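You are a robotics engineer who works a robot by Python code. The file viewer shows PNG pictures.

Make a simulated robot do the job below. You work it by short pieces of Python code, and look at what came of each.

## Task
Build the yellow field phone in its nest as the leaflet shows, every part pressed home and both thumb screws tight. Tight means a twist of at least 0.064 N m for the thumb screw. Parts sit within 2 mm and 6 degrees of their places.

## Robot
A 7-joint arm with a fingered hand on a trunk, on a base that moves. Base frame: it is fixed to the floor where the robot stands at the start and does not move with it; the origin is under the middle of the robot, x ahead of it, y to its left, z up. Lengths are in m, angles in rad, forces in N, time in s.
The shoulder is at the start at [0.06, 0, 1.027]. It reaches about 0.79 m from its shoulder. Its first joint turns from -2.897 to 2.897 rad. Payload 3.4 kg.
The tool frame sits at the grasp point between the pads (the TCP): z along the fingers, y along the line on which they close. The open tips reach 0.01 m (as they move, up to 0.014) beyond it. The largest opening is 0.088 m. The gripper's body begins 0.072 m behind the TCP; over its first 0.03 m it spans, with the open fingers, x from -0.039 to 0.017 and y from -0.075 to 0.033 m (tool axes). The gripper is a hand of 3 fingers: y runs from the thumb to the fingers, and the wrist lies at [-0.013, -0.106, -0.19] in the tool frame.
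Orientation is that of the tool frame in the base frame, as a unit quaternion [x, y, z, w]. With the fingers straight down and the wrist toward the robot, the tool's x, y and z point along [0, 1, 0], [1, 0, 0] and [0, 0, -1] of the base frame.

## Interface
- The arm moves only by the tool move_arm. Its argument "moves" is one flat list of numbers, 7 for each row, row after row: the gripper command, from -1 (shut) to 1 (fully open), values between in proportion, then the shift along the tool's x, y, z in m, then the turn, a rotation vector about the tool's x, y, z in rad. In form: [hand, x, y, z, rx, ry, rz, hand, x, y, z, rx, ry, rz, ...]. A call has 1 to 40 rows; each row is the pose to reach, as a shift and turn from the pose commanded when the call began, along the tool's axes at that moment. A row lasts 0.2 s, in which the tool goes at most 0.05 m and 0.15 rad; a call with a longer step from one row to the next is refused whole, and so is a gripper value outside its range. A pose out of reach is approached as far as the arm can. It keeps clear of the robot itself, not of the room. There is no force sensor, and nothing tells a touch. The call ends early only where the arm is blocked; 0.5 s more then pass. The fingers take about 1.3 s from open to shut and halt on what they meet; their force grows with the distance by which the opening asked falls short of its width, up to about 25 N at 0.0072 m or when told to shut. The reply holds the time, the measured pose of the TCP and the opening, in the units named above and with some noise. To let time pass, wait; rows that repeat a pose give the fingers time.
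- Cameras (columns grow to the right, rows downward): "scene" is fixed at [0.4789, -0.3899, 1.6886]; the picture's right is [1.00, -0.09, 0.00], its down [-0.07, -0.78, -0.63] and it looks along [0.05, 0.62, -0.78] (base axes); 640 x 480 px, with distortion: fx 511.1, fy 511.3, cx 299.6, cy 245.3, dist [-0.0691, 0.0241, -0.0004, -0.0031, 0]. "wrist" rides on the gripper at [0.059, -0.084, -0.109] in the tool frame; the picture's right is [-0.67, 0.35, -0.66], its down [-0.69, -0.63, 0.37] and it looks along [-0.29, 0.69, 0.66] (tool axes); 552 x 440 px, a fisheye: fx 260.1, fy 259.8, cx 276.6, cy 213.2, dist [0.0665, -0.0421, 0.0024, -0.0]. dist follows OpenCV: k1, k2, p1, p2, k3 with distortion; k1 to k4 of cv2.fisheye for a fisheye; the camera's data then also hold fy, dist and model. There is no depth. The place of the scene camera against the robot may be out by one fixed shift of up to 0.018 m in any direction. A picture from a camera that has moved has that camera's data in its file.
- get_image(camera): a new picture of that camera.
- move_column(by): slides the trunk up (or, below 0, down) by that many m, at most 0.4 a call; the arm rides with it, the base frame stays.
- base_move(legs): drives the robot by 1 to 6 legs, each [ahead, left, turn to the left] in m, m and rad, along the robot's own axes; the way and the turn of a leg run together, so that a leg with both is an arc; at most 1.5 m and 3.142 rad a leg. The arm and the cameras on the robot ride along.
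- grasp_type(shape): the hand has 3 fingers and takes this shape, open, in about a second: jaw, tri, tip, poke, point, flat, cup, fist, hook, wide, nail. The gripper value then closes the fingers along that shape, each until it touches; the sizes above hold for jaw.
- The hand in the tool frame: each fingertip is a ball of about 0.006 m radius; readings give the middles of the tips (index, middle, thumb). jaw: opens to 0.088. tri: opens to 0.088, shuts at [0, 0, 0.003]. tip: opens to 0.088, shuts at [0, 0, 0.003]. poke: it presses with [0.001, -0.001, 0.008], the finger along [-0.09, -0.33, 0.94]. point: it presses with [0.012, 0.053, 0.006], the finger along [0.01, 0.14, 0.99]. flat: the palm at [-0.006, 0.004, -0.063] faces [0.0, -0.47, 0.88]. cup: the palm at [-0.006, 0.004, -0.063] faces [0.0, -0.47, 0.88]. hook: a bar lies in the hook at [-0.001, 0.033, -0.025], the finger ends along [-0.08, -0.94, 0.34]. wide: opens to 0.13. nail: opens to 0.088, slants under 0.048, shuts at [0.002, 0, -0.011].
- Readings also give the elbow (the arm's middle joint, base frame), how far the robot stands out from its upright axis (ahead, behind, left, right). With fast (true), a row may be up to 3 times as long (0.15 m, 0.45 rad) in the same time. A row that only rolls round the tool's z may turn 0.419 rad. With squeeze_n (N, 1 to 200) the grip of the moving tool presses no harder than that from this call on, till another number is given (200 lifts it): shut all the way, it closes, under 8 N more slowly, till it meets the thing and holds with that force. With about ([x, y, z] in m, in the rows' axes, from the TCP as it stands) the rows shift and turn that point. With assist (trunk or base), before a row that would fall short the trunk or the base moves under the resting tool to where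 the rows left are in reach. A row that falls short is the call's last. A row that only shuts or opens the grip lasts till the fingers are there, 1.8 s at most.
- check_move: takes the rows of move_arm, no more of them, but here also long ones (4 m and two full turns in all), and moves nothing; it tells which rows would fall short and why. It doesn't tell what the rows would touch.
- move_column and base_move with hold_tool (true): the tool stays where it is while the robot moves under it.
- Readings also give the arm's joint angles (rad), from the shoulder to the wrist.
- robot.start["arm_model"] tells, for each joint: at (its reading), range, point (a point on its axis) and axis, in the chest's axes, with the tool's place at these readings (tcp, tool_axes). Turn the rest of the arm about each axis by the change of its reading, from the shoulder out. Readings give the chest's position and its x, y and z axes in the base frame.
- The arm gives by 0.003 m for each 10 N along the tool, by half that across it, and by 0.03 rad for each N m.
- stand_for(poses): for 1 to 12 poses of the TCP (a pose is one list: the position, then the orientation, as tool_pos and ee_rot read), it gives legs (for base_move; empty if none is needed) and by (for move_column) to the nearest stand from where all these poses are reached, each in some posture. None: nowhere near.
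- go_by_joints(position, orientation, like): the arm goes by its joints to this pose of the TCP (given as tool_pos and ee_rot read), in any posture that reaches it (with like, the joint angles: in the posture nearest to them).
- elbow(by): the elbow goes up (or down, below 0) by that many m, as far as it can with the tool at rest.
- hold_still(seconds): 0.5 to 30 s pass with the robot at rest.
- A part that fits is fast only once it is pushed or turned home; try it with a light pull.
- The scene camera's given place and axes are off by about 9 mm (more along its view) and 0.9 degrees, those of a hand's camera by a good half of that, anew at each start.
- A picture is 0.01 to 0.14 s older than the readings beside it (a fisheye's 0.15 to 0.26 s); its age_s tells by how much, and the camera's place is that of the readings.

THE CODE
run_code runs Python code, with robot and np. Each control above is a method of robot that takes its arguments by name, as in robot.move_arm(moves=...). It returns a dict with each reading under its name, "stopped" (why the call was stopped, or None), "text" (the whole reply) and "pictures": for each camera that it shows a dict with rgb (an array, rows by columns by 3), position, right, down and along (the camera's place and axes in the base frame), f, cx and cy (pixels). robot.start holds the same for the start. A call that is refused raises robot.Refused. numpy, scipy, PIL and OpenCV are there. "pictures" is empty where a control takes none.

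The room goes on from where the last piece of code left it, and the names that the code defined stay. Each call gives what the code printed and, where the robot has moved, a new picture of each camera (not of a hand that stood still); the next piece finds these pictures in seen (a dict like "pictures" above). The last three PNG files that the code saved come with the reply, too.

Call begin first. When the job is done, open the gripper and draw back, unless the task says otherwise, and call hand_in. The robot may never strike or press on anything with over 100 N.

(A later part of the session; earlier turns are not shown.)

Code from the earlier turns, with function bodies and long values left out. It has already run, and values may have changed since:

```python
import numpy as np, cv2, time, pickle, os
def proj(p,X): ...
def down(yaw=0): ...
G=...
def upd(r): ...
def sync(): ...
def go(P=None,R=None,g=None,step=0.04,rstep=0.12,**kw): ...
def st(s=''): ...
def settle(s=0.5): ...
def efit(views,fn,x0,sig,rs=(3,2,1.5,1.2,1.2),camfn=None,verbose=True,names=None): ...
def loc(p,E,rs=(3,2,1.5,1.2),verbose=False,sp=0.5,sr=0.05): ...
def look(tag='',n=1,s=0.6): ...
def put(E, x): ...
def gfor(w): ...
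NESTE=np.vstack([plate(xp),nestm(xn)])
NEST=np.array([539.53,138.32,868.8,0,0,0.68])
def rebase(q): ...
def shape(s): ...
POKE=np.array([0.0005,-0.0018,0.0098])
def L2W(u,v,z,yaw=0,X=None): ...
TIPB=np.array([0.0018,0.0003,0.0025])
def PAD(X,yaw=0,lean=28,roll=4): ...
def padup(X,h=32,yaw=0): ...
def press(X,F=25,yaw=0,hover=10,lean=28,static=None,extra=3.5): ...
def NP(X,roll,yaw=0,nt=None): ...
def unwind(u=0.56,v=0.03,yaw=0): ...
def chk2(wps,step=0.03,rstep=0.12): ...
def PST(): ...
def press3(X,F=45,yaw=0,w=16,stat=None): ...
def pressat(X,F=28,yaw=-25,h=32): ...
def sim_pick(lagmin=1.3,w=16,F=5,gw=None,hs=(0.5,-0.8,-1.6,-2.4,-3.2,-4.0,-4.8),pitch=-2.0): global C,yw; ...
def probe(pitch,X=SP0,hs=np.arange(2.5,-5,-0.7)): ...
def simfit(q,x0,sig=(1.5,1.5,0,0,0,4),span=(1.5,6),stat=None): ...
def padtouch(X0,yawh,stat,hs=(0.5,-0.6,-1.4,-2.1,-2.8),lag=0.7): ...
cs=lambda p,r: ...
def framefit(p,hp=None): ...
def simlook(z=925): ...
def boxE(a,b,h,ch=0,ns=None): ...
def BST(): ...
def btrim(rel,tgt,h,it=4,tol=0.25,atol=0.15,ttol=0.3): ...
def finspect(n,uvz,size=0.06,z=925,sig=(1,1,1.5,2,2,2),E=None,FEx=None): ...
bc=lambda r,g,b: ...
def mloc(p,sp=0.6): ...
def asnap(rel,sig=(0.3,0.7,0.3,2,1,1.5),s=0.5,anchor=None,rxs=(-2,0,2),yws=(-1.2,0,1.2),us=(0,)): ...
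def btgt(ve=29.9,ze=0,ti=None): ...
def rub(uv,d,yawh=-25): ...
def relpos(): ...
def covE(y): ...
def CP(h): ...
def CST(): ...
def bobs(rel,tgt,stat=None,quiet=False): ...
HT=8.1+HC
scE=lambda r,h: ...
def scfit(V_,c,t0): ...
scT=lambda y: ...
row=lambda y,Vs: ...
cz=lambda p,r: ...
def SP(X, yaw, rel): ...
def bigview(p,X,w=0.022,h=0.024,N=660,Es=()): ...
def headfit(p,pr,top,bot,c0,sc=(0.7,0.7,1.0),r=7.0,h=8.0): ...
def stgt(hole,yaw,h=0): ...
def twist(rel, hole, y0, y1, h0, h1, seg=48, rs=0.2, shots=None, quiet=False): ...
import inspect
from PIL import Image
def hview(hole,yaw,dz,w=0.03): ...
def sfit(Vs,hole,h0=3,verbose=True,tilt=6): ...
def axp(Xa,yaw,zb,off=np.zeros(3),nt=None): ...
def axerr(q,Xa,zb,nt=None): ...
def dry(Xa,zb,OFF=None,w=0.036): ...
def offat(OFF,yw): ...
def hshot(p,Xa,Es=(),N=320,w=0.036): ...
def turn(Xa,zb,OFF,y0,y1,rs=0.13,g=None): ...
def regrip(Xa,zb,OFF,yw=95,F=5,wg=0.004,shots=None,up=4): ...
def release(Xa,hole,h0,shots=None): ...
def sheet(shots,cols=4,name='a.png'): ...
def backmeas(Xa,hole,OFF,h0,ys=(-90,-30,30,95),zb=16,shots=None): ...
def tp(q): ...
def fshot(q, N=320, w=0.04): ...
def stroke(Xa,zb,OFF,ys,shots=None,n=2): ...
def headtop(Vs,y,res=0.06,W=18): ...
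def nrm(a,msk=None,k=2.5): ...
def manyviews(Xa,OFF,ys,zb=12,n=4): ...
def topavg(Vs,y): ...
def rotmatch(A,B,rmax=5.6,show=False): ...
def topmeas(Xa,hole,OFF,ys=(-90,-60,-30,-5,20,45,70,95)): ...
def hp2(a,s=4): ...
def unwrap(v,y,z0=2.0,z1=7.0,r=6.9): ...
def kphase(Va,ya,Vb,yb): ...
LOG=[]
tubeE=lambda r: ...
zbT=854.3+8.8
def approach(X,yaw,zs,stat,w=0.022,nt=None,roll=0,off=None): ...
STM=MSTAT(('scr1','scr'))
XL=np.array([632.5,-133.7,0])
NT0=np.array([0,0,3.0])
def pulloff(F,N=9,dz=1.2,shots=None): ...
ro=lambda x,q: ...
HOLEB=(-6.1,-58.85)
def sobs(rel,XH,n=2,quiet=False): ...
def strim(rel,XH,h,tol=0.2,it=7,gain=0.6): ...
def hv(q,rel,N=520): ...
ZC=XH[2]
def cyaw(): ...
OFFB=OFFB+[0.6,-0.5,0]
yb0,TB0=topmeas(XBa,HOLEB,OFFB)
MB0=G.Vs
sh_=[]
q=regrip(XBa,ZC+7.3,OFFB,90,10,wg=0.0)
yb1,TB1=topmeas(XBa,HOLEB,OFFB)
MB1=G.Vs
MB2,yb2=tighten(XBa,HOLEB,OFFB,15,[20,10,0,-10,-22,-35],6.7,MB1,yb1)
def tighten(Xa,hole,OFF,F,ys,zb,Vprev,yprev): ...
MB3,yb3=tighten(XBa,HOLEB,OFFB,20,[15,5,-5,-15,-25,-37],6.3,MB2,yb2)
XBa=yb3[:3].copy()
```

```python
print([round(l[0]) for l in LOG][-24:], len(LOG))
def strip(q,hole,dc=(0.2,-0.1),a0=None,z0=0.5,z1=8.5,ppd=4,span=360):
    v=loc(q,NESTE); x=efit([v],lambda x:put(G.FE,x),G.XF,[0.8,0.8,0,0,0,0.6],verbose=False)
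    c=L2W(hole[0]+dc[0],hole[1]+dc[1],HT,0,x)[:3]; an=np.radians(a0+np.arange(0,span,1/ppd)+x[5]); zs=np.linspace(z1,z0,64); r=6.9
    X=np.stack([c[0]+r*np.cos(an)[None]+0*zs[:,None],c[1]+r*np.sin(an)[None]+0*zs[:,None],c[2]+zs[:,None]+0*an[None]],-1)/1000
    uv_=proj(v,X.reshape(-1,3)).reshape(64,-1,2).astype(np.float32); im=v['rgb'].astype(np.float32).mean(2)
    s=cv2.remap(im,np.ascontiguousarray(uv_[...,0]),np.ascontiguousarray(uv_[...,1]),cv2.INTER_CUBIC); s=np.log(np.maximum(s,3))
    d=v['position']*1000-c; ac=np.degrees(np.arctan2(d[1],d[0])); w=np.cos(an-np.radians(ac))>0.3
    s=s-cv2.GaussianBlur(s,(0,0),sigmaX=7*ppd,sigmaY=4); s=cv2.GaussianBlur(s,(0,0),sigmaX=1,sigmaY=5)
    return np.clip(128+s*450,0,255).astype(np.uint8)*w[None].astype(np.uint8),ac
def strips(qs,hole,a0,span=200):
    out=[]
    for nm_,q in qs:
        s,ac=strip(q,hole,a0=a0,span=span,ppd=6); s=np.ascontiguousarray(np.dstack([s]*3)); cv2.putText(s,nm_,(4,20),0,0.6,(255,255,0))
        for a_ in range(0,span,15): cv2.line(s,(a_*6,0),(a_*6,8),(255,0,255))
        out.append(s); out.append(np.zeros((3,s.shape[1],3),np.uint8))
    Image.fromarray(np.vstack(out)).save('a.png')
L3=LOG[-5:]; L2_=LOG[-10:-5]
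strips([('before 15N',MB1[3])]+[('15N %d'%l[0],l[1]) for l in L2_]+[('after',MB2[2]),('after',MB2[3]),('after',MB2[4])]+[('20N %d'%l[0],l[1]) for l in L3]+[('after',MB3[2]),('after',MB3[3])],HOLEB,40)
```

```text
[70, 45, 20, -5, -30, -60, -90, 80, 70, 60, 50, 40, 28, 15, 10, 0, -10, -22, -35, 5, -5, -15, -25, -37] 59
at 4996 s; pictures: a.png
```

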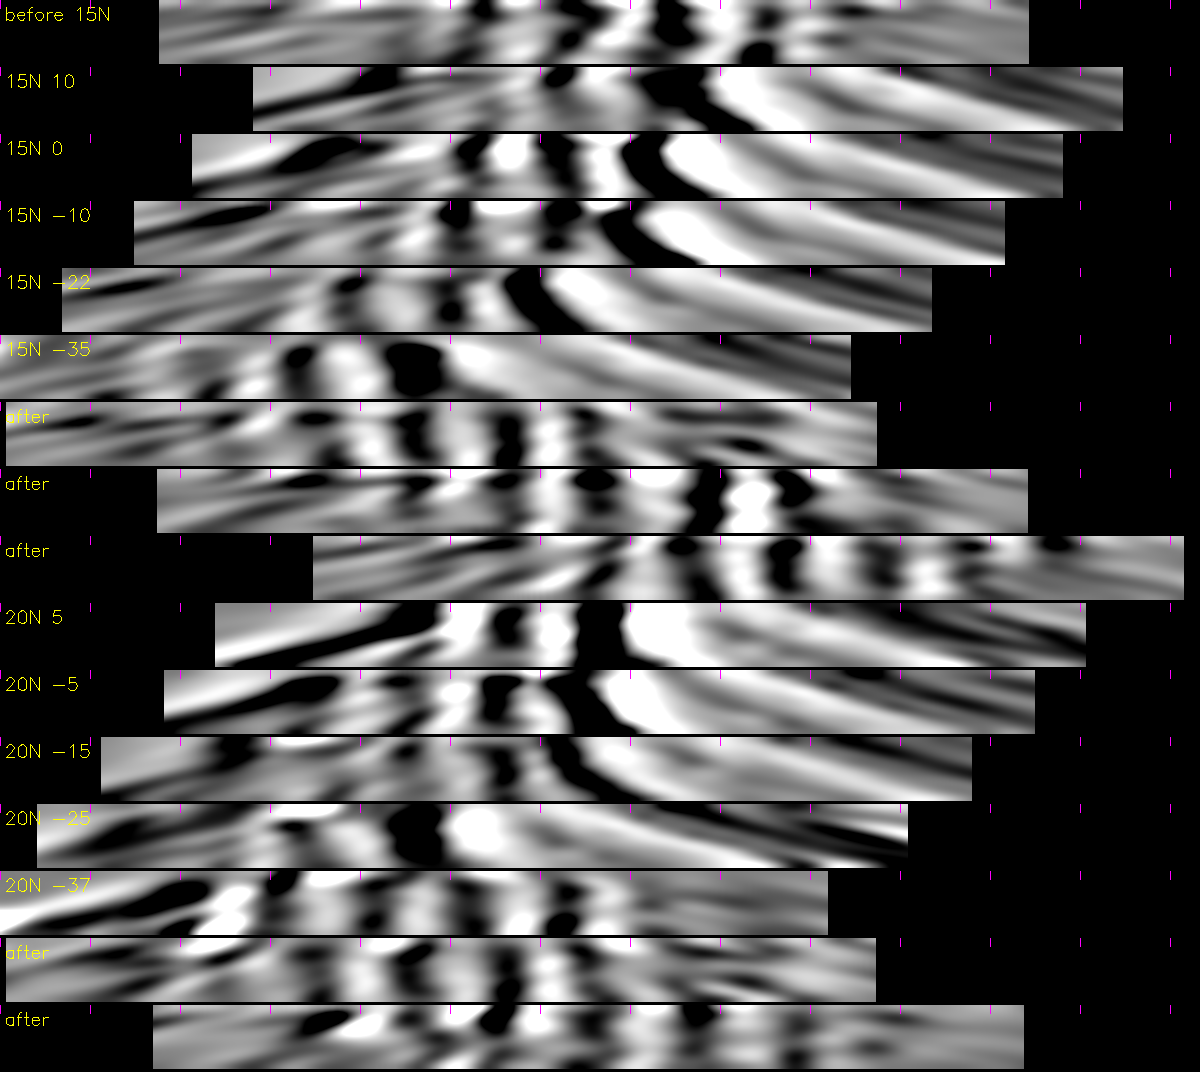

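```python
go(G.Pc+[0,0,0.07],g=gfor(0.03),step=0.02,squeeze_n=10); cyaw(); go(G.Pc,down(0),rstep=0.14); unwind(); G.area='mat'
P,R=NP([XL[0],XL[1],920],0,-45,NT0); go(P+[0,0,0.03],R,rstep=0.14); P,R=NP([XL[0],XL[1],900],0,-89,NT0); go(P,R,rstep=0.14)
offL,q=approach(XL,-89,[890,875,868,zbT+1.5,zbT],STM,nt=NT0); st()
def sweepx(P0,dirn,ds,label=''):
    out=[]; dirn=np.array(dirn,float)
    for d_ in ds:
        go(P0+dirn*d_/1000,step=0.002); settle(0.5); q=loc(look(n=1),STM); real=((q['TP']-P0)@dirn)*1000; enc=((q['P']-P0)@dirn)*1000; out.append((d_,real,enc,q))
        print(label,' cmd %.1f real %.2f enc %.2f'%(d_,real,enc),tp(q))
    return out
P0=G.Pc.copy(); ex=G.Rc[:,0].copy(); FREE_=sweepx(P0,ex,[0,2,4,6,4,2,0,-2,-4,-6,-4,-2,0],'free')
```

```text
joints P [0.5587 0.029  1.1004] err mm [-1.3 -1.   0.4] deg [-0.11 -0.23 -0.01] gap 0.031 q [-0.13 -0.13  0.03  1.92 -0.14  0.72  0.23]
 P [0.5596 0.0284 0.9565] err mm [-0.4 -1.6 -3.5] deg [ 0.02  0.16 -0.01] gap 0.031 q [-0.1  -0.07  0.05  2.07 -0.18  0.51  0.29]
890 [-0.39 -0.59 -2.63]
875 [-0.23 -0.16 -0.84]
868 [ 0.79 -0.    0.48]
864.6 [-0.5  -0.1  -0.42]
863.1 [ 0.46  0.06 -0.21]
 P [ 0.6328 -0.1341  0.8654] err mm [ 0.  -1.1 -3.4] deg [0.27 0.31 0.1 ] gap 0.0226 q [-0.17  0.65 -0.23  1.42 -0.56  1.13  1.79]
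free  cmd 0.0 real 0.18 enc 0.03 [  7.2  17.    2.8  -6.6  16.6   2.5  -0.4 -16.7   2.1]
free  cmd 2.0 real 1.72 enc 2.18 [  7.2  17.    2.8  -6.6  16.6   2.5  -0.4 -16.7   2.1]
free  cmd 4.0 real 4.07 enc 4.37 [  7.2  17.    2.8  -6.6  16.6   2.5  -0.4 -16.7   2.1]
free  cmd 6.0 real 5.70 enc 5.61 [  7.2  17.    2.8  -6.6  16.6   2.5  -0.4 -16.7   2.1]
free  cmd 4.0 real 3.54 enc 3.05 [  7.2  17.    2.8  -6.6  16.6   2.5  -0.4 -16.7   2.1]
free  cmd 2.0 real 1.72 enc 2.29 [  7.2  17.    2.8  -6.6  16.6   2.5  -0.4 -16.7   2.1]
free  cmd 0.0 real -0.11 enc 1.12 [  7.2  17.    2.8  -6.6  16.6   2.5  -0.4 -16.7   2.1]
free  cmd -2.0 real -2.73 enc -3.42 [  7.2  17.    2.8  -6.6  16.6   2.5  -0.4 -16.7   2.1]
free  cmd -4.0 real -4.01 enc -4.08 [  7.2  17.    2.8  -6.6  16.6   2.5  -0.4 -16.7   2.1]
free  cmd -6.0 real -6.24 enc -5.36 [  7.2  17.    2.8  -6.6  16.6   2.5  -0.4 -16.7   2.1]
free  cmd -4.0 real -4.40 enc -4.34 [  7.2  17.    2.8  -6.6  16.6   2.5  -0.4 -16.7   2.1]
free  cmd -2.0 real -3.12 enc -3.07 [  7.2  17.    2.8  -6.6  16.6   2.5  -0.4 -16.7   2.1]
free  cmd 0.0 real -0.81 enc -0.77 [  7.2  17.    2.8  -6.6  16.6   2.5  -0.4 -16.7   2.1]
at 5044 s; pictures: scene, wrist
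```

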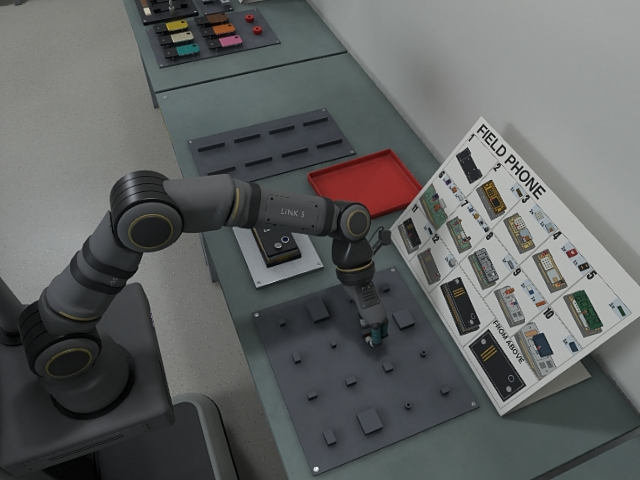

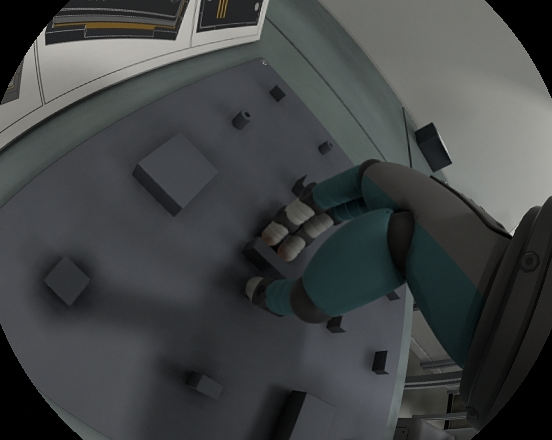

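```python
go(g=-1,squeeze_n=20); settle(1.0)
GR_=sweepx(P0,ex,[0,1.5,3,4.5,6,3,0,-1.5,-3,-4.5,-6,-3,0],'grip')
go(g=gfor(0.022)); FR2=sweepx(P0,ex,[0,0.01],'free')
sheet([fshot(o[3],260) for o in GR_],5)
```

```text
grip  cmd 0.0 real -1.05 enc 0.21 [ 8.5  8.   2.  -7.6  8.7  2.4 -0.3 -7.   2. ]
grip  cmd 1.5 real -0.68 enc -0.05 [ 4.5  7.4  3.6 -7.   7.6  2.7 -0.3 -7.   2. ]
grip  cmd 3.0 real 0.67 enc 1.21 [ 4.   8.5  2.6 -8.   7.8  3.7 -1.1 -7.3  1.7]
grip  cmd 4.5 real 1.01 enc 1.47 [ 4.7  7.2  3.3 -8.   7.8  3.7 -1.9 -7.5  1.4]
grip  cmd 6.0 real 1.31 enc 2.19 [ 4.7  7.2  3.3 -8.   7.8  3.7 -1.9 -7.5  1.4]
grip  cmd 3.0 real 0.28 enc 1.74 [ 5.8  8.6  2.4 -6.9  7.5  3.3 -0.9 -7.7  1.9]
grip  cmd 0.0 real -0.62 enc 0.33 [ 7.   8.2  2.9 -8.6  7.3  2.6  0.8 -7.2  2.3]
grip  cmd -1.5 real -0.32 enc -0.64 [ 7.   7.3  4.  -7.4  9.3  3.5  0.8 -7.2  2.3]
grip  cmd -3.0 real -2.86 enc -2.27 [ 8.2  8.   2.9 -5.5  8.4  2.9  0.7 -7.3  1.1]
grip  cmd -4.5 real -3.22 enc -2.65 [ 8.4  7.9  3.4 -5.5  8.4  2.9  0.7 -7.3  1.1]
grip  cmd -6.0 real -3.62 enc -3.88 [ 8.4  7.9  3.4 -5.5  8.4  2.9  1.5 -7.7  1.9]
grip  cmd -3.0 real -3.27 enc -3.56 [ 8.4  7.9  3.4 -5.5  8.4  2.9  1.5 -7.7  1.9]
grip  cmd 0.0 real -2.34 enc -3.03 [ 8.6  7.5  3.4 -4.8  8.   1.9  1.1 -6.9  1.7]
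free  cmd 0.0 real -1.55 enc -1.86 [  7.3  16.9   2.8  -6.9  16.3   3.    0.  -16.9   2.1]
free  cmd 0.0 real -1.54 enc -1.86 [  7.3  16.9   2.8  -6.9  16.3   3.    0.  -16.9   2.1]
at 5073 s; pictures: scene, wrist, a.png
```

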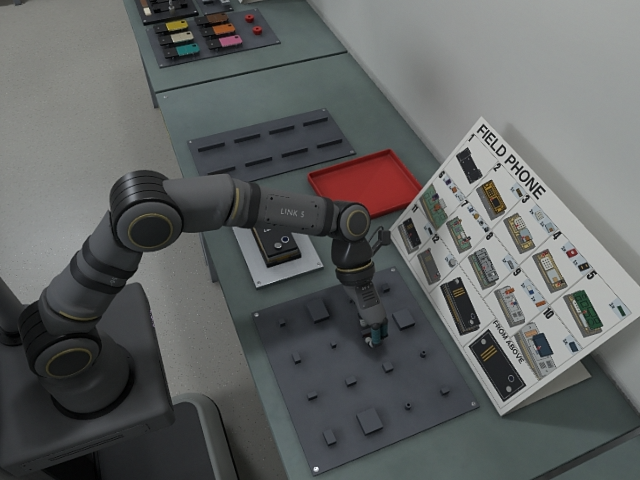

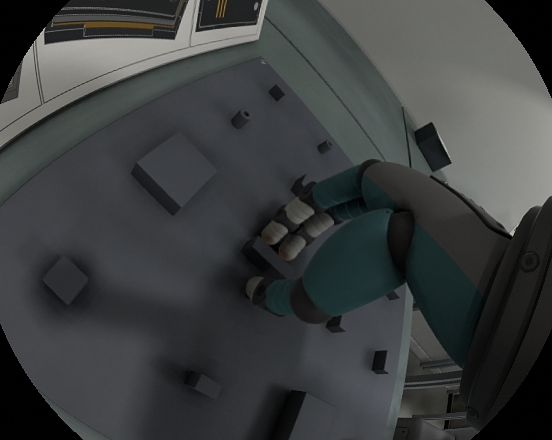

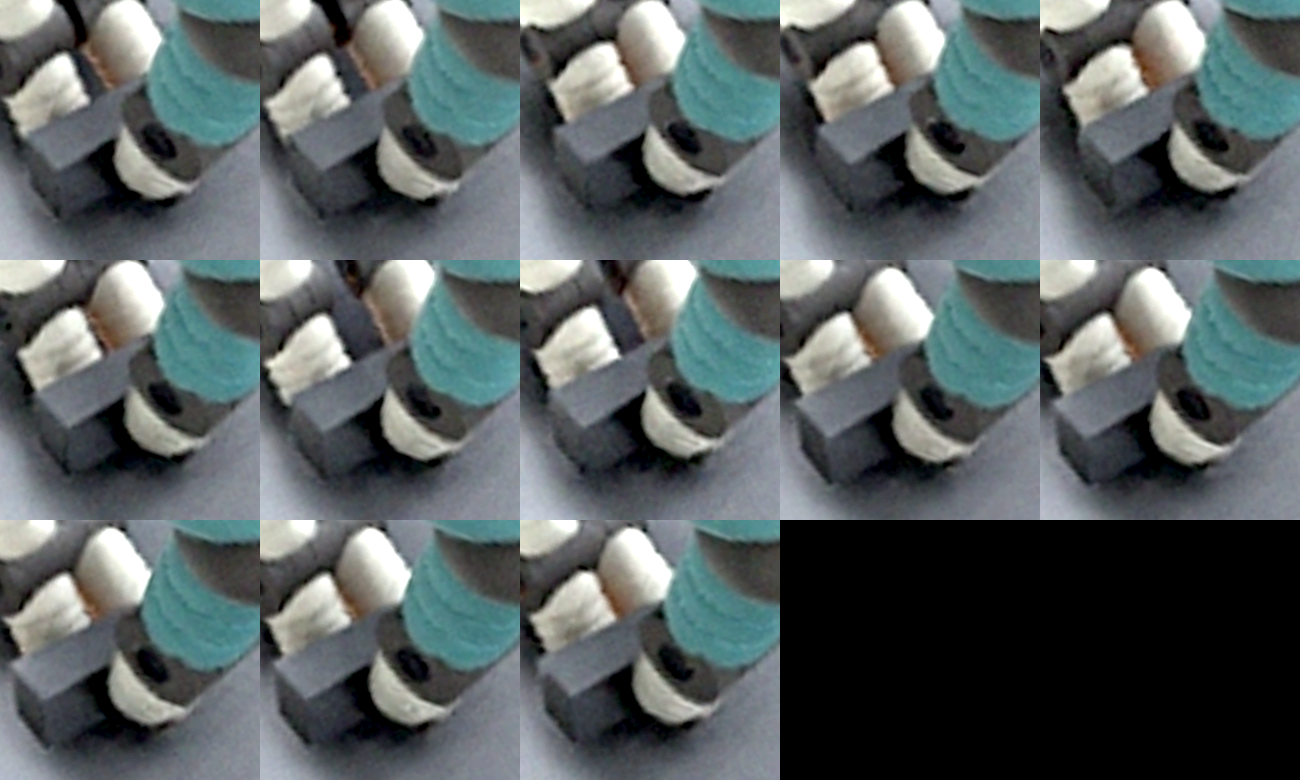

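```python
go(G.Pc+[0,0,0.04],step=0.015)
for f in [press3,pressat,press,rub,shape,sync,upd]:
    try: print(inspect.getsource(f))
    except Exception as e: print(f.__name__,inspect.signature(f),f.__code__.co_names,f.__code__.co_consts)
print(POKE, TIPB, PAD)
```

```text
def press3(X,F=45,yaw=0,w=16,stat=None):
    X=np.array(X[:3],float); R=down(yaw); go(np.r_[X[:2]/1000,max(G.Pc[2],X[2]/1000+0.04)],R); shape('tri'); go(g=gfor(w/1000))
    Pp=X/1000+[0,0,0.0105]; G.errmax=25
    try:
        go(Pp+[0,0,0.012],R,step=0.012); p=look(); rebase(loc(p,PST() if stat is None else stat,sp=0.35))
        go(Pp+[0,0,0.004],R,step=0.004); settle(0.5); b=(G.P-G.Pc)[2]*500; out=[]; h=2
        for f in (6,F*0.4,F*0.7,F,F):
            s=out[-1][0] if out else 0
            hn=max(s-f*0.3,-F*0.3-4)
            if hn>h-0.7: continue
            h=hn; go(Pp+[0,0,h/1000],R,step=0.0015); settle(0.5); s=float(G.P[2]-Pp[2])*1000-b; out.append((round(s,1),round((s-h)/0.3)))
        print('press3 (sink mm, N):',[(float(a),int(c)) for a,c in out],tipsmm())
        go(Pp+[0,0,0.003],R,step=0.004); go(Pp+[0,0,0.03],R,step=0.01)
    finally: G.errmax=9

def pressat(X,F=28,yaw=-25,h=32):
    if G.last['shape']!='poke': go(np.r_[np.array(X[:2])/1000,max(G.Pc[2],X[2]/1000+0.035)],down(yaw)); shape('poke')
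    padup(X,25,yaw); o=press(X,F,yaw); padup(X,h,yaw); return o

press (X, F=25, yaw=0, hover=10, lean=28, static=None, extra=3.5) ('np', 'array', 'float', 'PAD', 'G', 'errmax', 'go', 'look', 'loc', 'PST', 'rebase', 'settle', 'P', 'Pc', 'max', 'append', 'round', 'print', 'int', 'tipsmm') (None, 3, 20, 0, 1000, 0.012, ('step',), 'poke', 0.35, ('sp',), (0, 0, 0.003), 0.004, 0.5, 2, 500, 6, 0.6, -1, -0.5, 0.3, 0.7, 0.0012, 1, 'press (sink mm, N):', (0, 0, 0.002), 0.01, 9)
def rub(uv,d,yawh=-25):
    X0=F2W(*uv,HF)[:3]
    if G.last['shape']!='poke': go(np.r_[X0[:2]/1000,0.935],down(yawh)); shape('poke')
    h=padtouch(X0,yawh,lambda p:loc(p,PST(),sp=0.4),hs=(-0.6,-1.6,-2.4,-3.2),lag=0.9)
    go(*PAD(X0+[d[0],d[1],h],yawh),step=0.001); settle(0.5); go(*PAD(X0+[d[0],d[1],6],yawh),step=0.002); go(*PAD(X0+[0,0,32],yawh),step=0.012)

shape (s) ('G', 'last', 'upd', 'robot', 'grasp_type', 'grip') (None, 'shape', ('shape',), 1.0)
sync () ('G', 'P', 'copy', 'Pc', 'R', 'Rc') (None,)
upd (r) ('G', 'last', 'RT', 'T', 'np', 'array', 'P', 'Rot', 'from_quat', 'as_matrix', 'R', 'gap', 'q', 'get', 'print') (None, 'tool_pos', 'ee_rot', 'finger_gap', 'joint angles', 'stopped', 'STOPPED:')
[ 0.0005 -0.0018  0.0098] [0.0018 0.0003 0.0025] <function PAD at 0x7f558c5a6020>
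at 5075 s; pictures: scene, wrist
```

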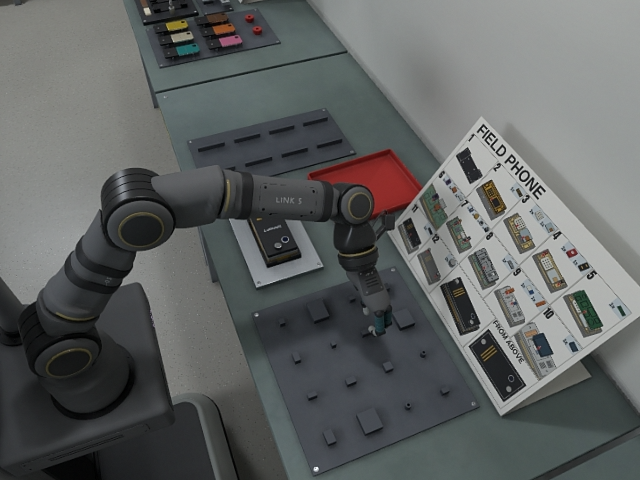

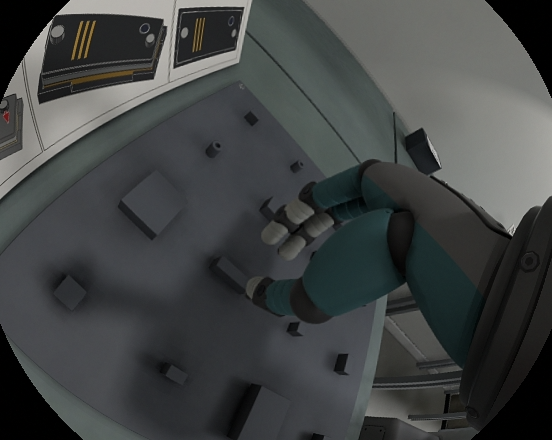

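```python
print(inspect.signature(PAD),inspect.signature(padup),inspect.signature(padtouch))
XLt=np.array([632.5,-133.7,866.3]); Pp,Rp=PAD(XLt,-89); print(Pp,Rp.round(2),(Pp*1000+Rp@TIPB*1000)-XLt)
go(G.Pc+[0,0,0.01]); shape('poke'); print(chk2([(Pp+[0,0,0.03],Rp,G.grip),(Pp,Rp,G.grip)],0.05))
go(*PAD(XLt+[0,0,30],-89),step=0.02); go(*PAD(XLt+[0,0,10],-89),step=0.01); settle(0.5); q=loc(look(n=2),STM); st()
print(((q['TP']-G.Pc)*1000).round(2),tp(q))
Image.fromarray(bigview(q,(XLt+[0,0,6])/1000,0.05,0.05,500)[0]).save('a.png')
```

```text
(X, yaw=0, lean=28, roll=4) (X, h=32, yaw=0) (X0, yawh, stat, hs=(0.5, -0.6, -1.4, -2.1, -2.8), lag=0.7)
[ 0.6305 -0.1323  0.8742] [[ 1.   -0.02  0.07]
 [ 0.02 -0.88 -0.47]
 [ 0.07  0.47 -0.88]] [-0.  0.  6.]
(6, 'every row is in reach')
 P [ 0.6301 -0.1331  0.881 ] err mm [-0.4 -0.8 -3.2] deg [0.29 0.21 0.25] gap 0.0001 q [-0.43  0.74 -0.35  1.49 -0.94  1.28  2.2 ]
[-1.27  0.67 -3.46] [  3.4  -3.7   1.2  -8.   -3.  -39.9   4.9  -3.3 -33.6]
at 5081 s; pictures: scene, wrist, a.png
```

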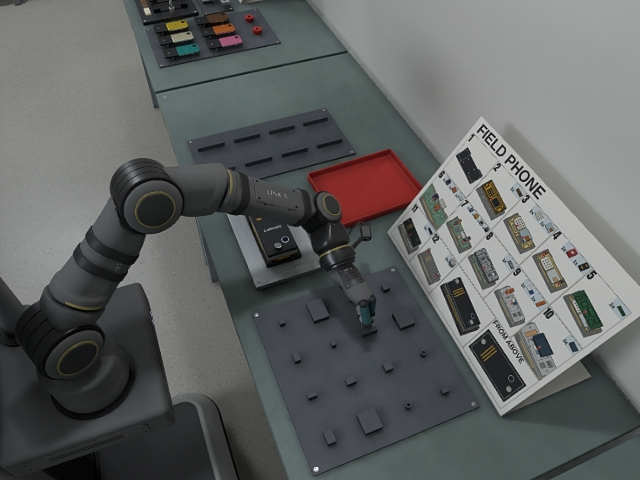

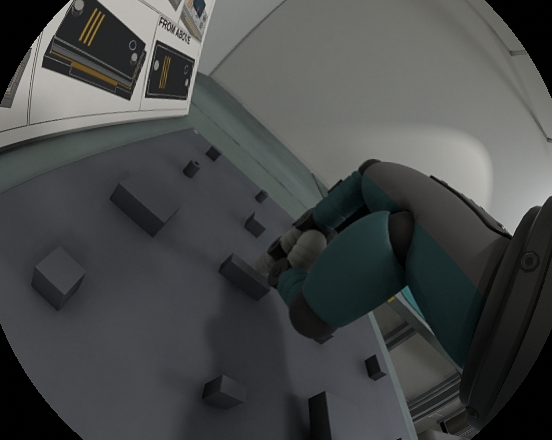

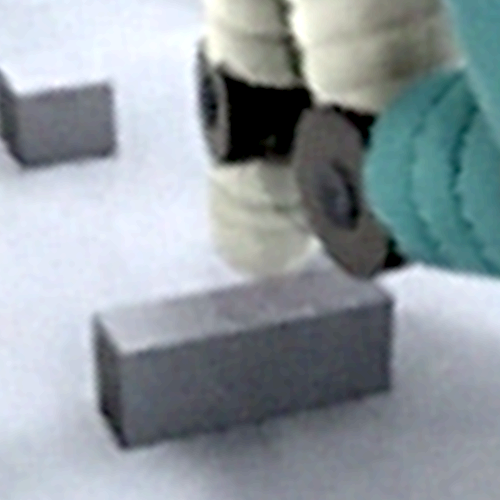

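```python
rebase(q); go(*PAD(XLt+[0,0,12],-89),step=0.01,squeeze_n=200); settle(1.0); q=loc(look(n=2),STM); print(((q['TP']-G.Pc)*1000).round(2),tp(q),G.grip)
go(g=-1); settle(1.0); q=loc(look(n=2),STM); print(tp(q))
go(g=1); settle(1.0); q=loc(look(n=2),STM); print(tp(q))
print(G.last['text'][:900])
```

```text
[ 0.67 -0.38  0.43] [  3.4  -3.7   1.2  -8.   -3.  -39.9   4.9  -3.3 -33.6] 1.0
[  3.4  -3.7   1.2  -8.   -3.  -39.9   4.9  -3.3 -33.6]
[  3.4  -3.7   1.2  -8.   -3.  -39.9   4.9  -3.3 -33.6]
time_s: 5092.1
tool_pos: [0.6442, 0.0429, 0.8875]
ee_rot: [0.962, 0.13, 0.066, 0.233]
finger_gap: 0.0001
shape: poke
fingertips: [[0.0034, -0.0037, 0.0012], [-0.008, -0.003, -0.0399], [0.0049, -0.0033, -0.0336]]
joint angles: [-0.426, 0.744, -0.354, 1.471, -0.934, 1.295, 2.18]
elbow: [0.3103, 0.1267, 1.1501]
trunk travel left (down, up): [-0.453, 0.137]
robot x, y, heading: [0.0925, -0.0086, 0.275]
stands out: [0.617, 0.279, 0.263, 0.279]
chest position: [0.0914, -0.0082, 0.9806]
chest axes: [[0.9622, 0.2723, 0.0], [-0.2723, 0.9622, -0.0007], [-0.0002, 0.0007, 1.0]]
at 5092 s; pictures: scene, wrist
```

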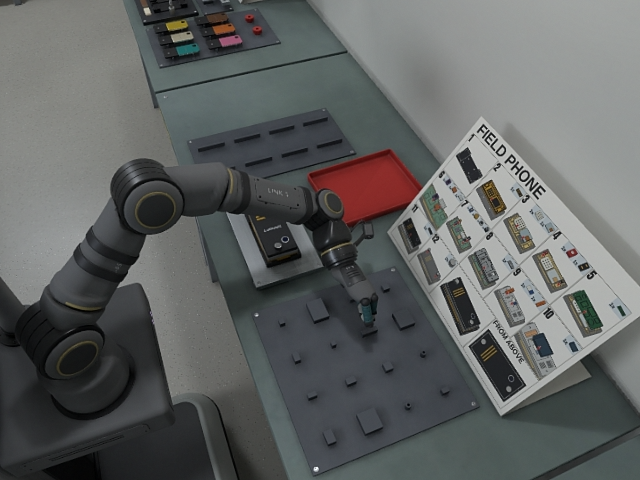

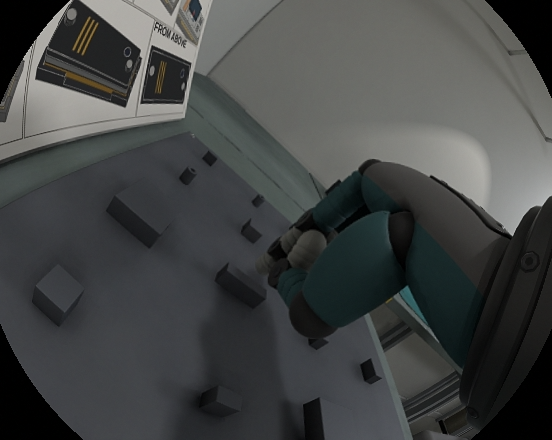

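```python
def fvec(q,b=np.zeros(3)):
    d=(G.Pc-q['TP'])*1000-b; z=q['TR'][:,2]; return np.linalg.solve(0.15*np.eye(3)+0.15*np.outer(z,z),d)
def ball(q): return q['TP']*1000+q['TR']@(np.array(q['tips']).reshape(3,3)[0]*1000)
def rd(stat,b=np.zeros(3),lab='',X=None,n=1):
    settle(0.5); q=loc(look(n=n),stat); F=fvec(q,b); G.q_=q
    print(lab,'F',F.round(0),'hand',((q['TP']*1000+q['TR']@TIPB*1000)-X).round(1),'tip',tp(q)[:3]); return q,F
Pp,Rp=PAD(XLt,-89); bs=[]
for z in (8,5,3):
    go(Pp+[0,0,z/1000],Rp,step=0.003); settle(0.5); q=loc(look(),STM); bs.append((G.Pc-q['TP'])*1000)
print(np.round(bs,2)); b=np.mean(bs,0); zt=Rp[:,2]; CC=0.15*np.eye(3)+0.15*np.outer(zt,zt); G.errmax=25; sh_=[]
for N in (0,10,22,35):
    go(Pp+(b+CC@[0,0,-N]+[0,0,-1.0])/1000,Rp,step=0.0015); q,F=rd(STM,b,'N%d'%N,XLt)
P0=G.Pc.copy()
for d_ in (1.5,3,4.5,6,7.5,4,0):
    go(P0+[d_/1000,0,0],step=0.0015); q,F=rd(STM,b,'x%.1f'%d_,XLt); sh_.append(bigview(q,(XLt+[0,0,4])/1000,0.04,0.03,360)[0])
    if (q['TP']*1000+q['TR']@TIPB*1000-XLt)[0]>8: break
go(Pp+(b+[0,0,3])/1000,step=0.003); go(Pp+(b+[0,0,8])/1000,step=0.003); q,F=rd(STM,b,'free',XLt); G.errmax=9; sheet(sh_,4)
```

```text
[[-0.23  0.8  -0.96]
 [-0.26  0.16 -0.68]
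 [-0.91  0.81 -0.37]]
N0 F [ 3. -3.  1.] hand [-0.5  0.5  4.9] tip [0.6 3.9 4.3]
N10 F [ 3.  3. -8.] hand [-0.5 -0.7  4.2] tip [2.1 1.5 3.3]
N22 F [  4.  16. -22.] hand [-0.6 -2.9  4.1] tip [ 1.5 -0.1  3. ]
N35 F [  2.  12. -32.] hand [-0.3 -2.3  3.5] tip [2.7 0.4 3.5]
x1.5 F [ 10.  16. -33.] hand [ 0.2 -2.9  3.7] tip [2.  0.1 2. ]
x3.0 F [ 10.   2. -28.] hand [ 1.5 -0.8  3.1] tip [1.1 2.9 3.2]
x4.5 F [ 15.   2. -27.] hand [ 2.4 -0.8  2.9] tip [1.1 2.9 3.2]
x6.0 F [ 15.   5. -28.] hand [ 3.9 -1.3  2.9] tip [1.1 2.9 3.2]
x7.5 F [ 21.   4. -28.] hand [ 4.4 -1.1  3. ] tip [0.7 2.5 2.9]
x4.0 F [  5.   4. -28.] hand [ 3.3 -1.1  3. ] tip [0.7 2.5 2.9]
x0.0 F [ -8.   4. -29.] hand [ 1.3 -1.2  3. ] tip [2.  3.1 2.9]
free F [ 2. -1.  0.] hand [-0.4  0.1 14. ] tip [ 1.8 -0.4  3. ]
at 5123 s; pictures: scene, wrist, a.png
```

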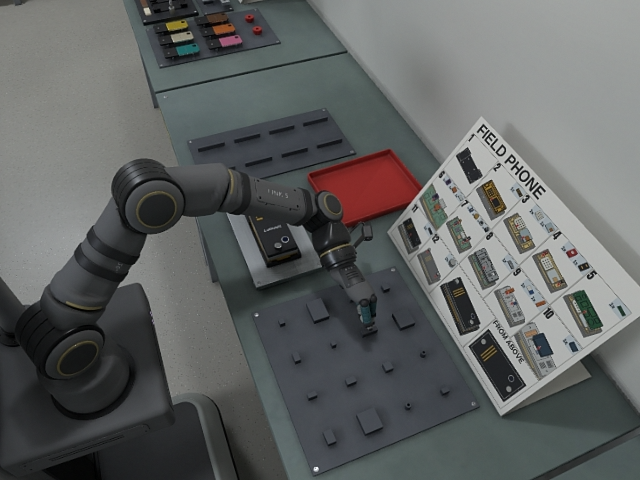

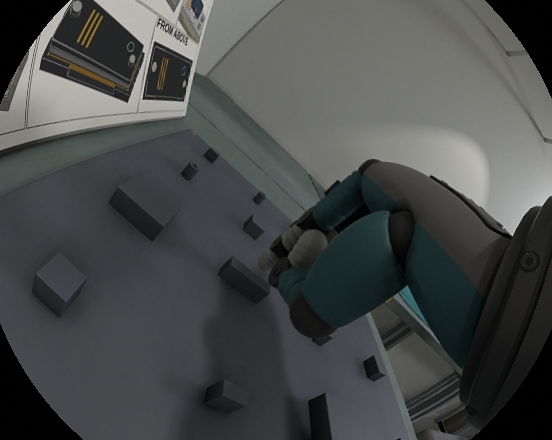

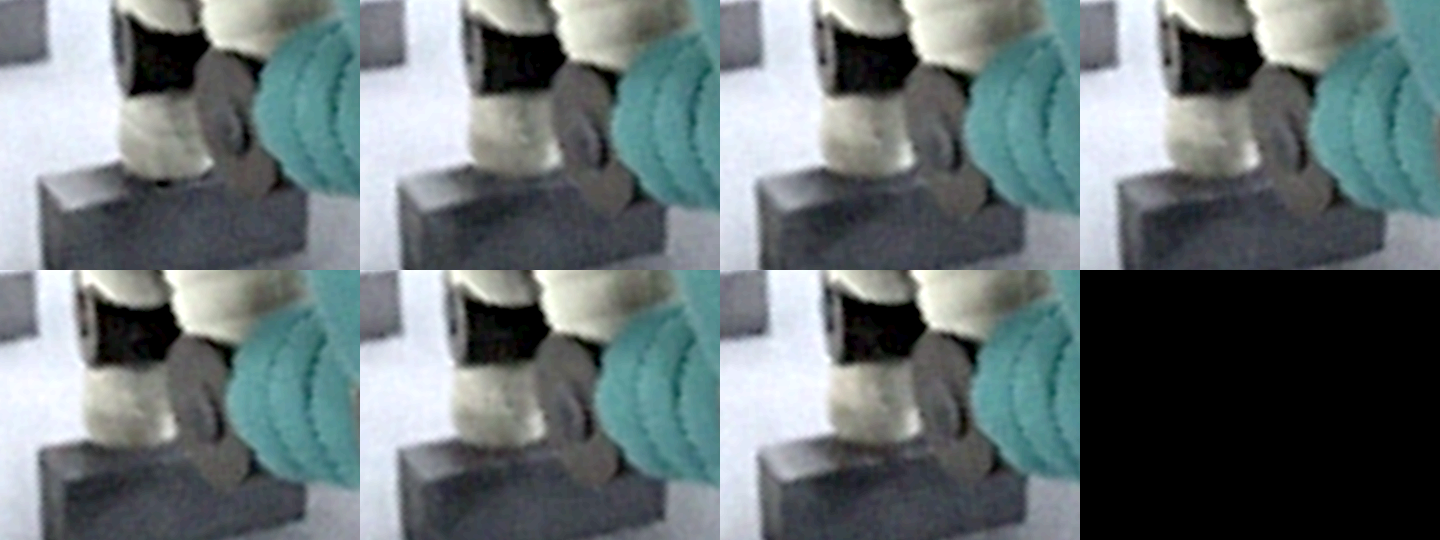

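```python
go(*PAD(XLt+[0,0,70],-89),step=0.02); G.area='phone'
YD=-25; XBt=np.r_[yb3[:2],ZC+8.1]
go(*PAD([580,0,950],YD),step=0.03,rstep=0.12); print(chk2([(*PAD(XBt+[0,0,40],YD),G.grip),(*PAD(XBt-[0,0,14],YD),G.grip)],0.03))
go(*PAD(XBt+[0,0,40],YD),step=0.03); go(*PAD(XBt+[0,0,14],YD),step=0.01); settle(0.5); q=loc(look(n=3),PST()); rebase(q); st()
print(tp(q)); Image.fromarray(bigview(q,(XBt+[0,0,4])/1000,0.05,0.05,600,Es=[put(scE(7.,8.),[*yb3[:3],0,0,0])])[0]).save('a.png')
```

```text
(6, 'every row is in reach')
 P [0.5322 0.0774 0.9244] err mm [ 0.3 -0.2 -0.1] deg [0.08 0.02 0.02] gap 0.0001 q [-0.8  -0.   -0.13  2.38 -1.59  0.93  2.35]
[  1.8  -0.4   3.   -8.   -3.  -39.9   4.9  -3.3 -33.6]
at 5131 s; pictures: scene, wrist, a.png
```

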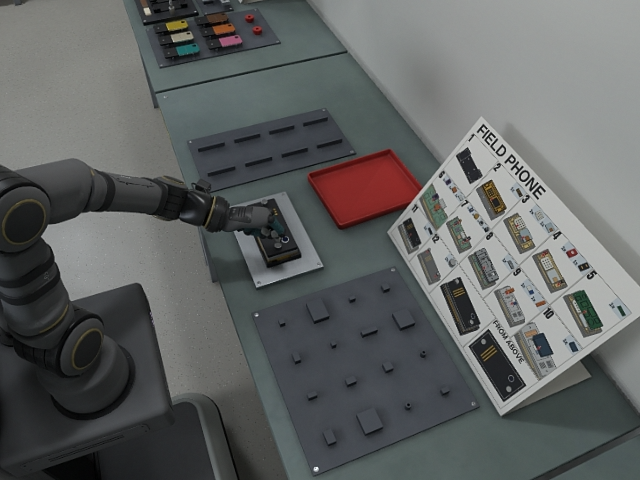

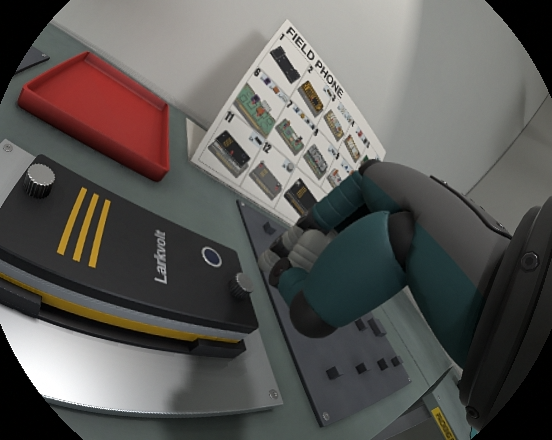

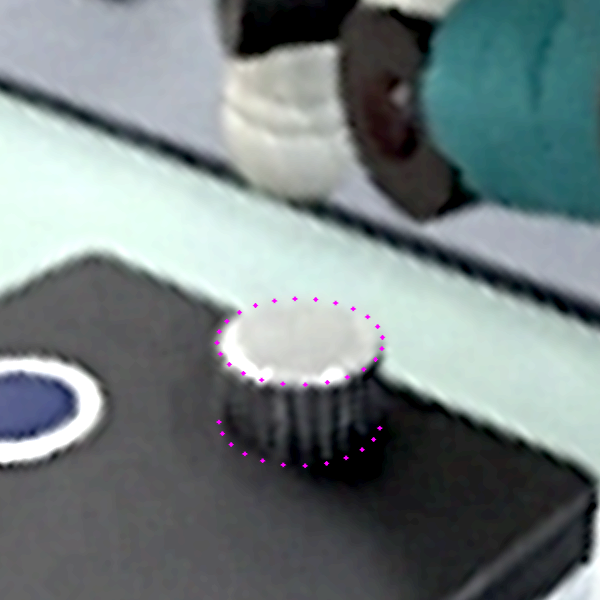

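```python
def headxy(q,hole):
    v=loc(q,NESTE); x=efit([v],lambda x:put(G.FE,x),G.XF,[0.8,0.8,0,0,0,0.6],verbose=False)
    c=L2W(hole[0]+0.2,hole[1]-0.08,HT+0.1,0,x)[:3]; return v,c,x
def kph(v,c):
    u_=unwrap(v,np.r_[c,0,0],z0=1.5,z1=5.5); z=u_@np.exp(-1j*24*np.radians(np.arange(0,360,0.5))); return -np.degrees(np.angle(z))/24,abs(z)
def drd(hole,dv,b,lab='',n=3,shots=None):
    settle(0.5); q=look(n=n); v,c,x=headxy(q,hole); ev=np.array([-dv[1],dv[0],0]); d=(G.Pc-v['TP'])*1000-b; B=ball(v)-c; ph,am=kph(v,c)
    o=dict(s=B@dv,e=B@ev,h=B[2]-8,Ft=d@dv/0.15,Fe=d@ev/0.15,N=-d[2]/0.27,ph=ph-x[5],v=v,c=c)
    print(lab,'s %.1f e %.1f h %.1f | Ft %.0f Fe %.0f N %.0f | knurl %.1f (%.0f)'%(o['s'],o['e'],o['h'],o['Ft'],o['Fe'],o['N'],o['ph'],am),tp(v)[:3],'phone',(x-NEST)[[0,1,5]].round(2))
    if shots is not None: shots.append(bigview(v,(c+[0,0,7])/1000,0.032,0.032,380,Es=[put(scE(7.,8.),[*c,0,0,0])])[0])
    return o
Rp=PAD(XBt,YD)[1]; dB=Rp[:,0].copy(); dB[2]=0; dB/=np.linalg.norm(dB); eB=np.array([-dB[1],dB[0],0]); print(dB,eB)
TL=np.array([1.6,2.5,3.2])   # loaded ball centre
def padpose(C): return (np.array(C)+[0,0,6]-Rp@TL)/1000
Ct=XBt+4.5*eB-1.5*dB; bs=[]; sh_=[]
for z in (9,6.5,4):
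    go(padpose(Ct+[0,0,z]),Rp,step=0.003); settle(0.5); q=loc(look(n=2),NESTE); bs.append((G.Pc-q['TP'])*1000)
print(np.round(bs,2)); b=np.mean(bs,0); G.errmax=25
o=drd(HOLEB,dB,b,'free',shots=sh_)
for z in (0.5,-1.5,-3):
    go(padpose(Ct+[0,0,z])+b/1000,Rp,step=0.0015); o=drd(HOLEB,dB,b,'z%.1f'%z,shots=sh_)
sheet(sh_,4)
```

```text
[0.4226 0.9063 0.    ] [-0.9063  0.4226  0.    ]
[[ 0.53 -1.47 -1.26]
 [ 0.22  0.3  -0.1 ]
 [-0.38  0.6  -0.16]]
free s -0.6 e 6.5 h 9.0 | Ft 3 Fe 5 N -1 | knurl -7.2 (10) [ 1.8 -0.4  3. ] phone [-1.2  -1.25  0.02]
z0.5 s -0.4 e 7.0 h 4.7 | Ft -2 Fe 1 N -2 | knurl -6.0 (14) [ 1.8 -0.4  3. ] phone [-1.   -0.85  0.04]
z-1.5 s -0.6 e 4.9 h 5.3 | Ft -0 Fe 1 N 3 | knurl -5.0 (11) [2.  1.9 2.8] phone [-0.98 -0.68  0.04]
z-3.0 s -0.4 e 4.9 h 4.2 | Ft -3 Fe 1 N 7 | knurl -5.9 (13) [1.9 1.4 3.5] phone [-1.03 -0.55 -0.06]
at 5145 s; pictures: scene, wrist, a.png
```

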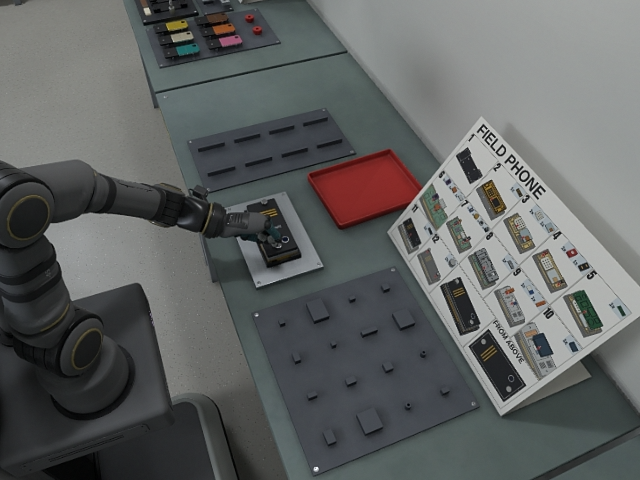

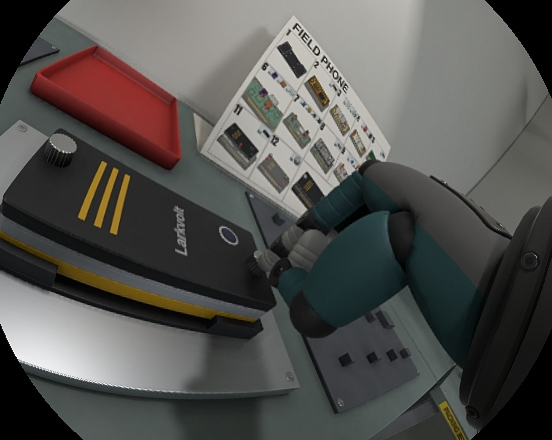

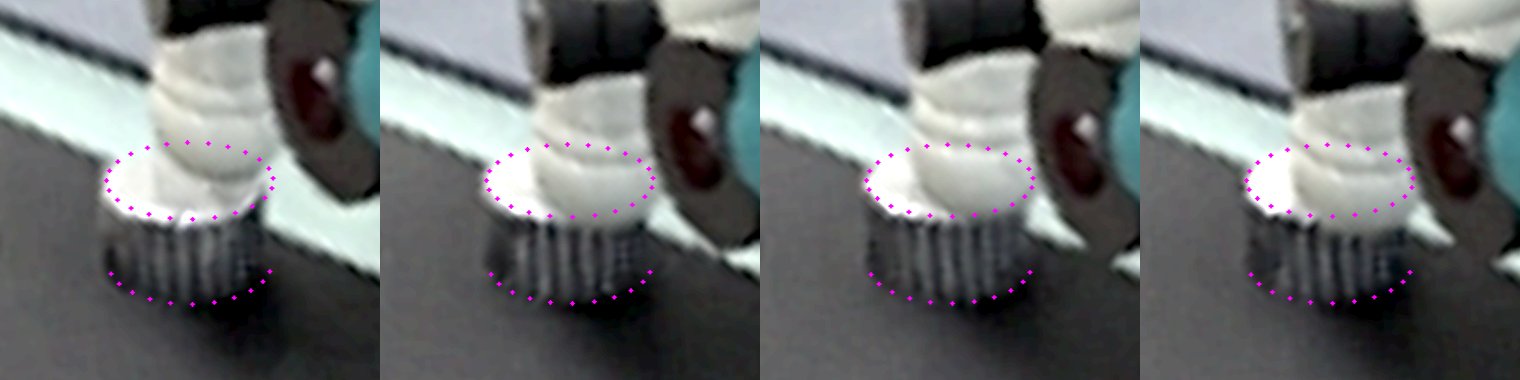

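```python
sh_=[]
for z in (-6,-9,-12,-13.5):
    go(padpose(Ct+[0,0,z])+b/1000,Rp,step=0.0015); o=drd(HOLEB,dB,b,'z%.1f'%z,shots=sh_)
    if o['e']>6.2 or o['N']>38: break
sheet(sh_,4)
```

```text
z-6.0 s -0.6 e 5.2 h 5.3 | Ft -6 Fe -5 N 20 | knurl -2.1 (13) [1.9 2.3 3.2] phone [-0.64 -0.07 -0.11]
z-9.0 s -0.1 e 5.7 h 3.7 | Ft -1 Fe -2 N 27 | knurl -5.1 (13) [2.2 1.2 3.3] phone [-0.87 -0.81 -0.2 ]
z-12.0 s -1.5 e 6.0 h 3.8 | Ft -5 Fe -8 N 38 | knurl -2.6 (13) [0.9 1.8 3.4] phone [-0.57 -0.29 -0.19]
at 5150 s; pictures: scene, wrist, a.png
```

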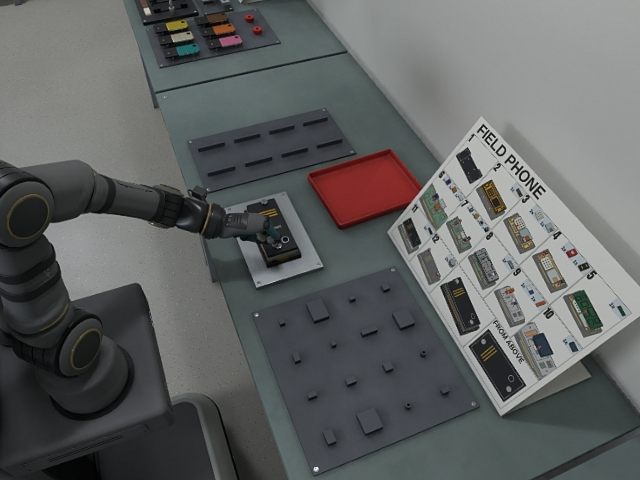

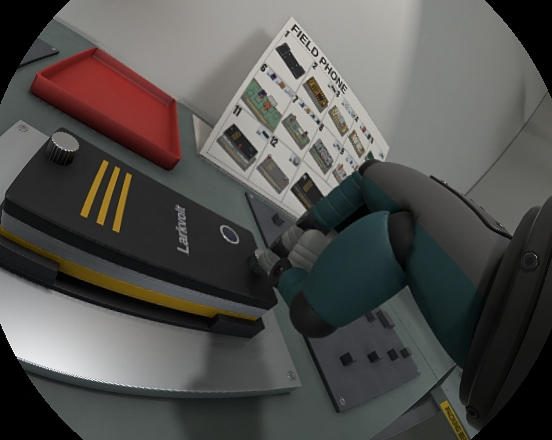

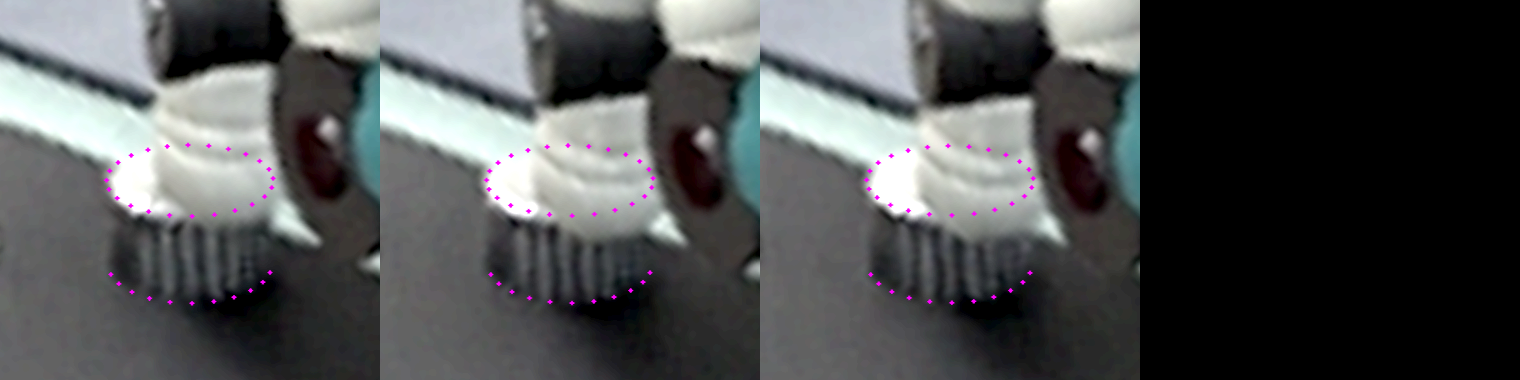

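```python
sh_=[]; P0=G.Pc.copy(); OB=[o]
for k in range(1,8):
    go(P0+(1.2*k*dB-min(0.3*k,0.9)*eB)/1000,Rp,step=0.0012); o=drd(HOLEB,dB,b,'d%.1f'%(1.2*k),shots=sh_); OB.append(o)
    if o['Ft']>=18 or o['s']>2.3 or o['e']>6.6: break
sheet(sh_,4)
```

```text
d1.2 s -0.8 e 6.8 h 4.4 | Ft 2 Fe -2 N 38 | knurl -2.2 (12) [1.7 0.3 2.1] phone [-0.5   0.03 -0.2 ]
at 5153 s; pictures: scene, wrist, a.png
```

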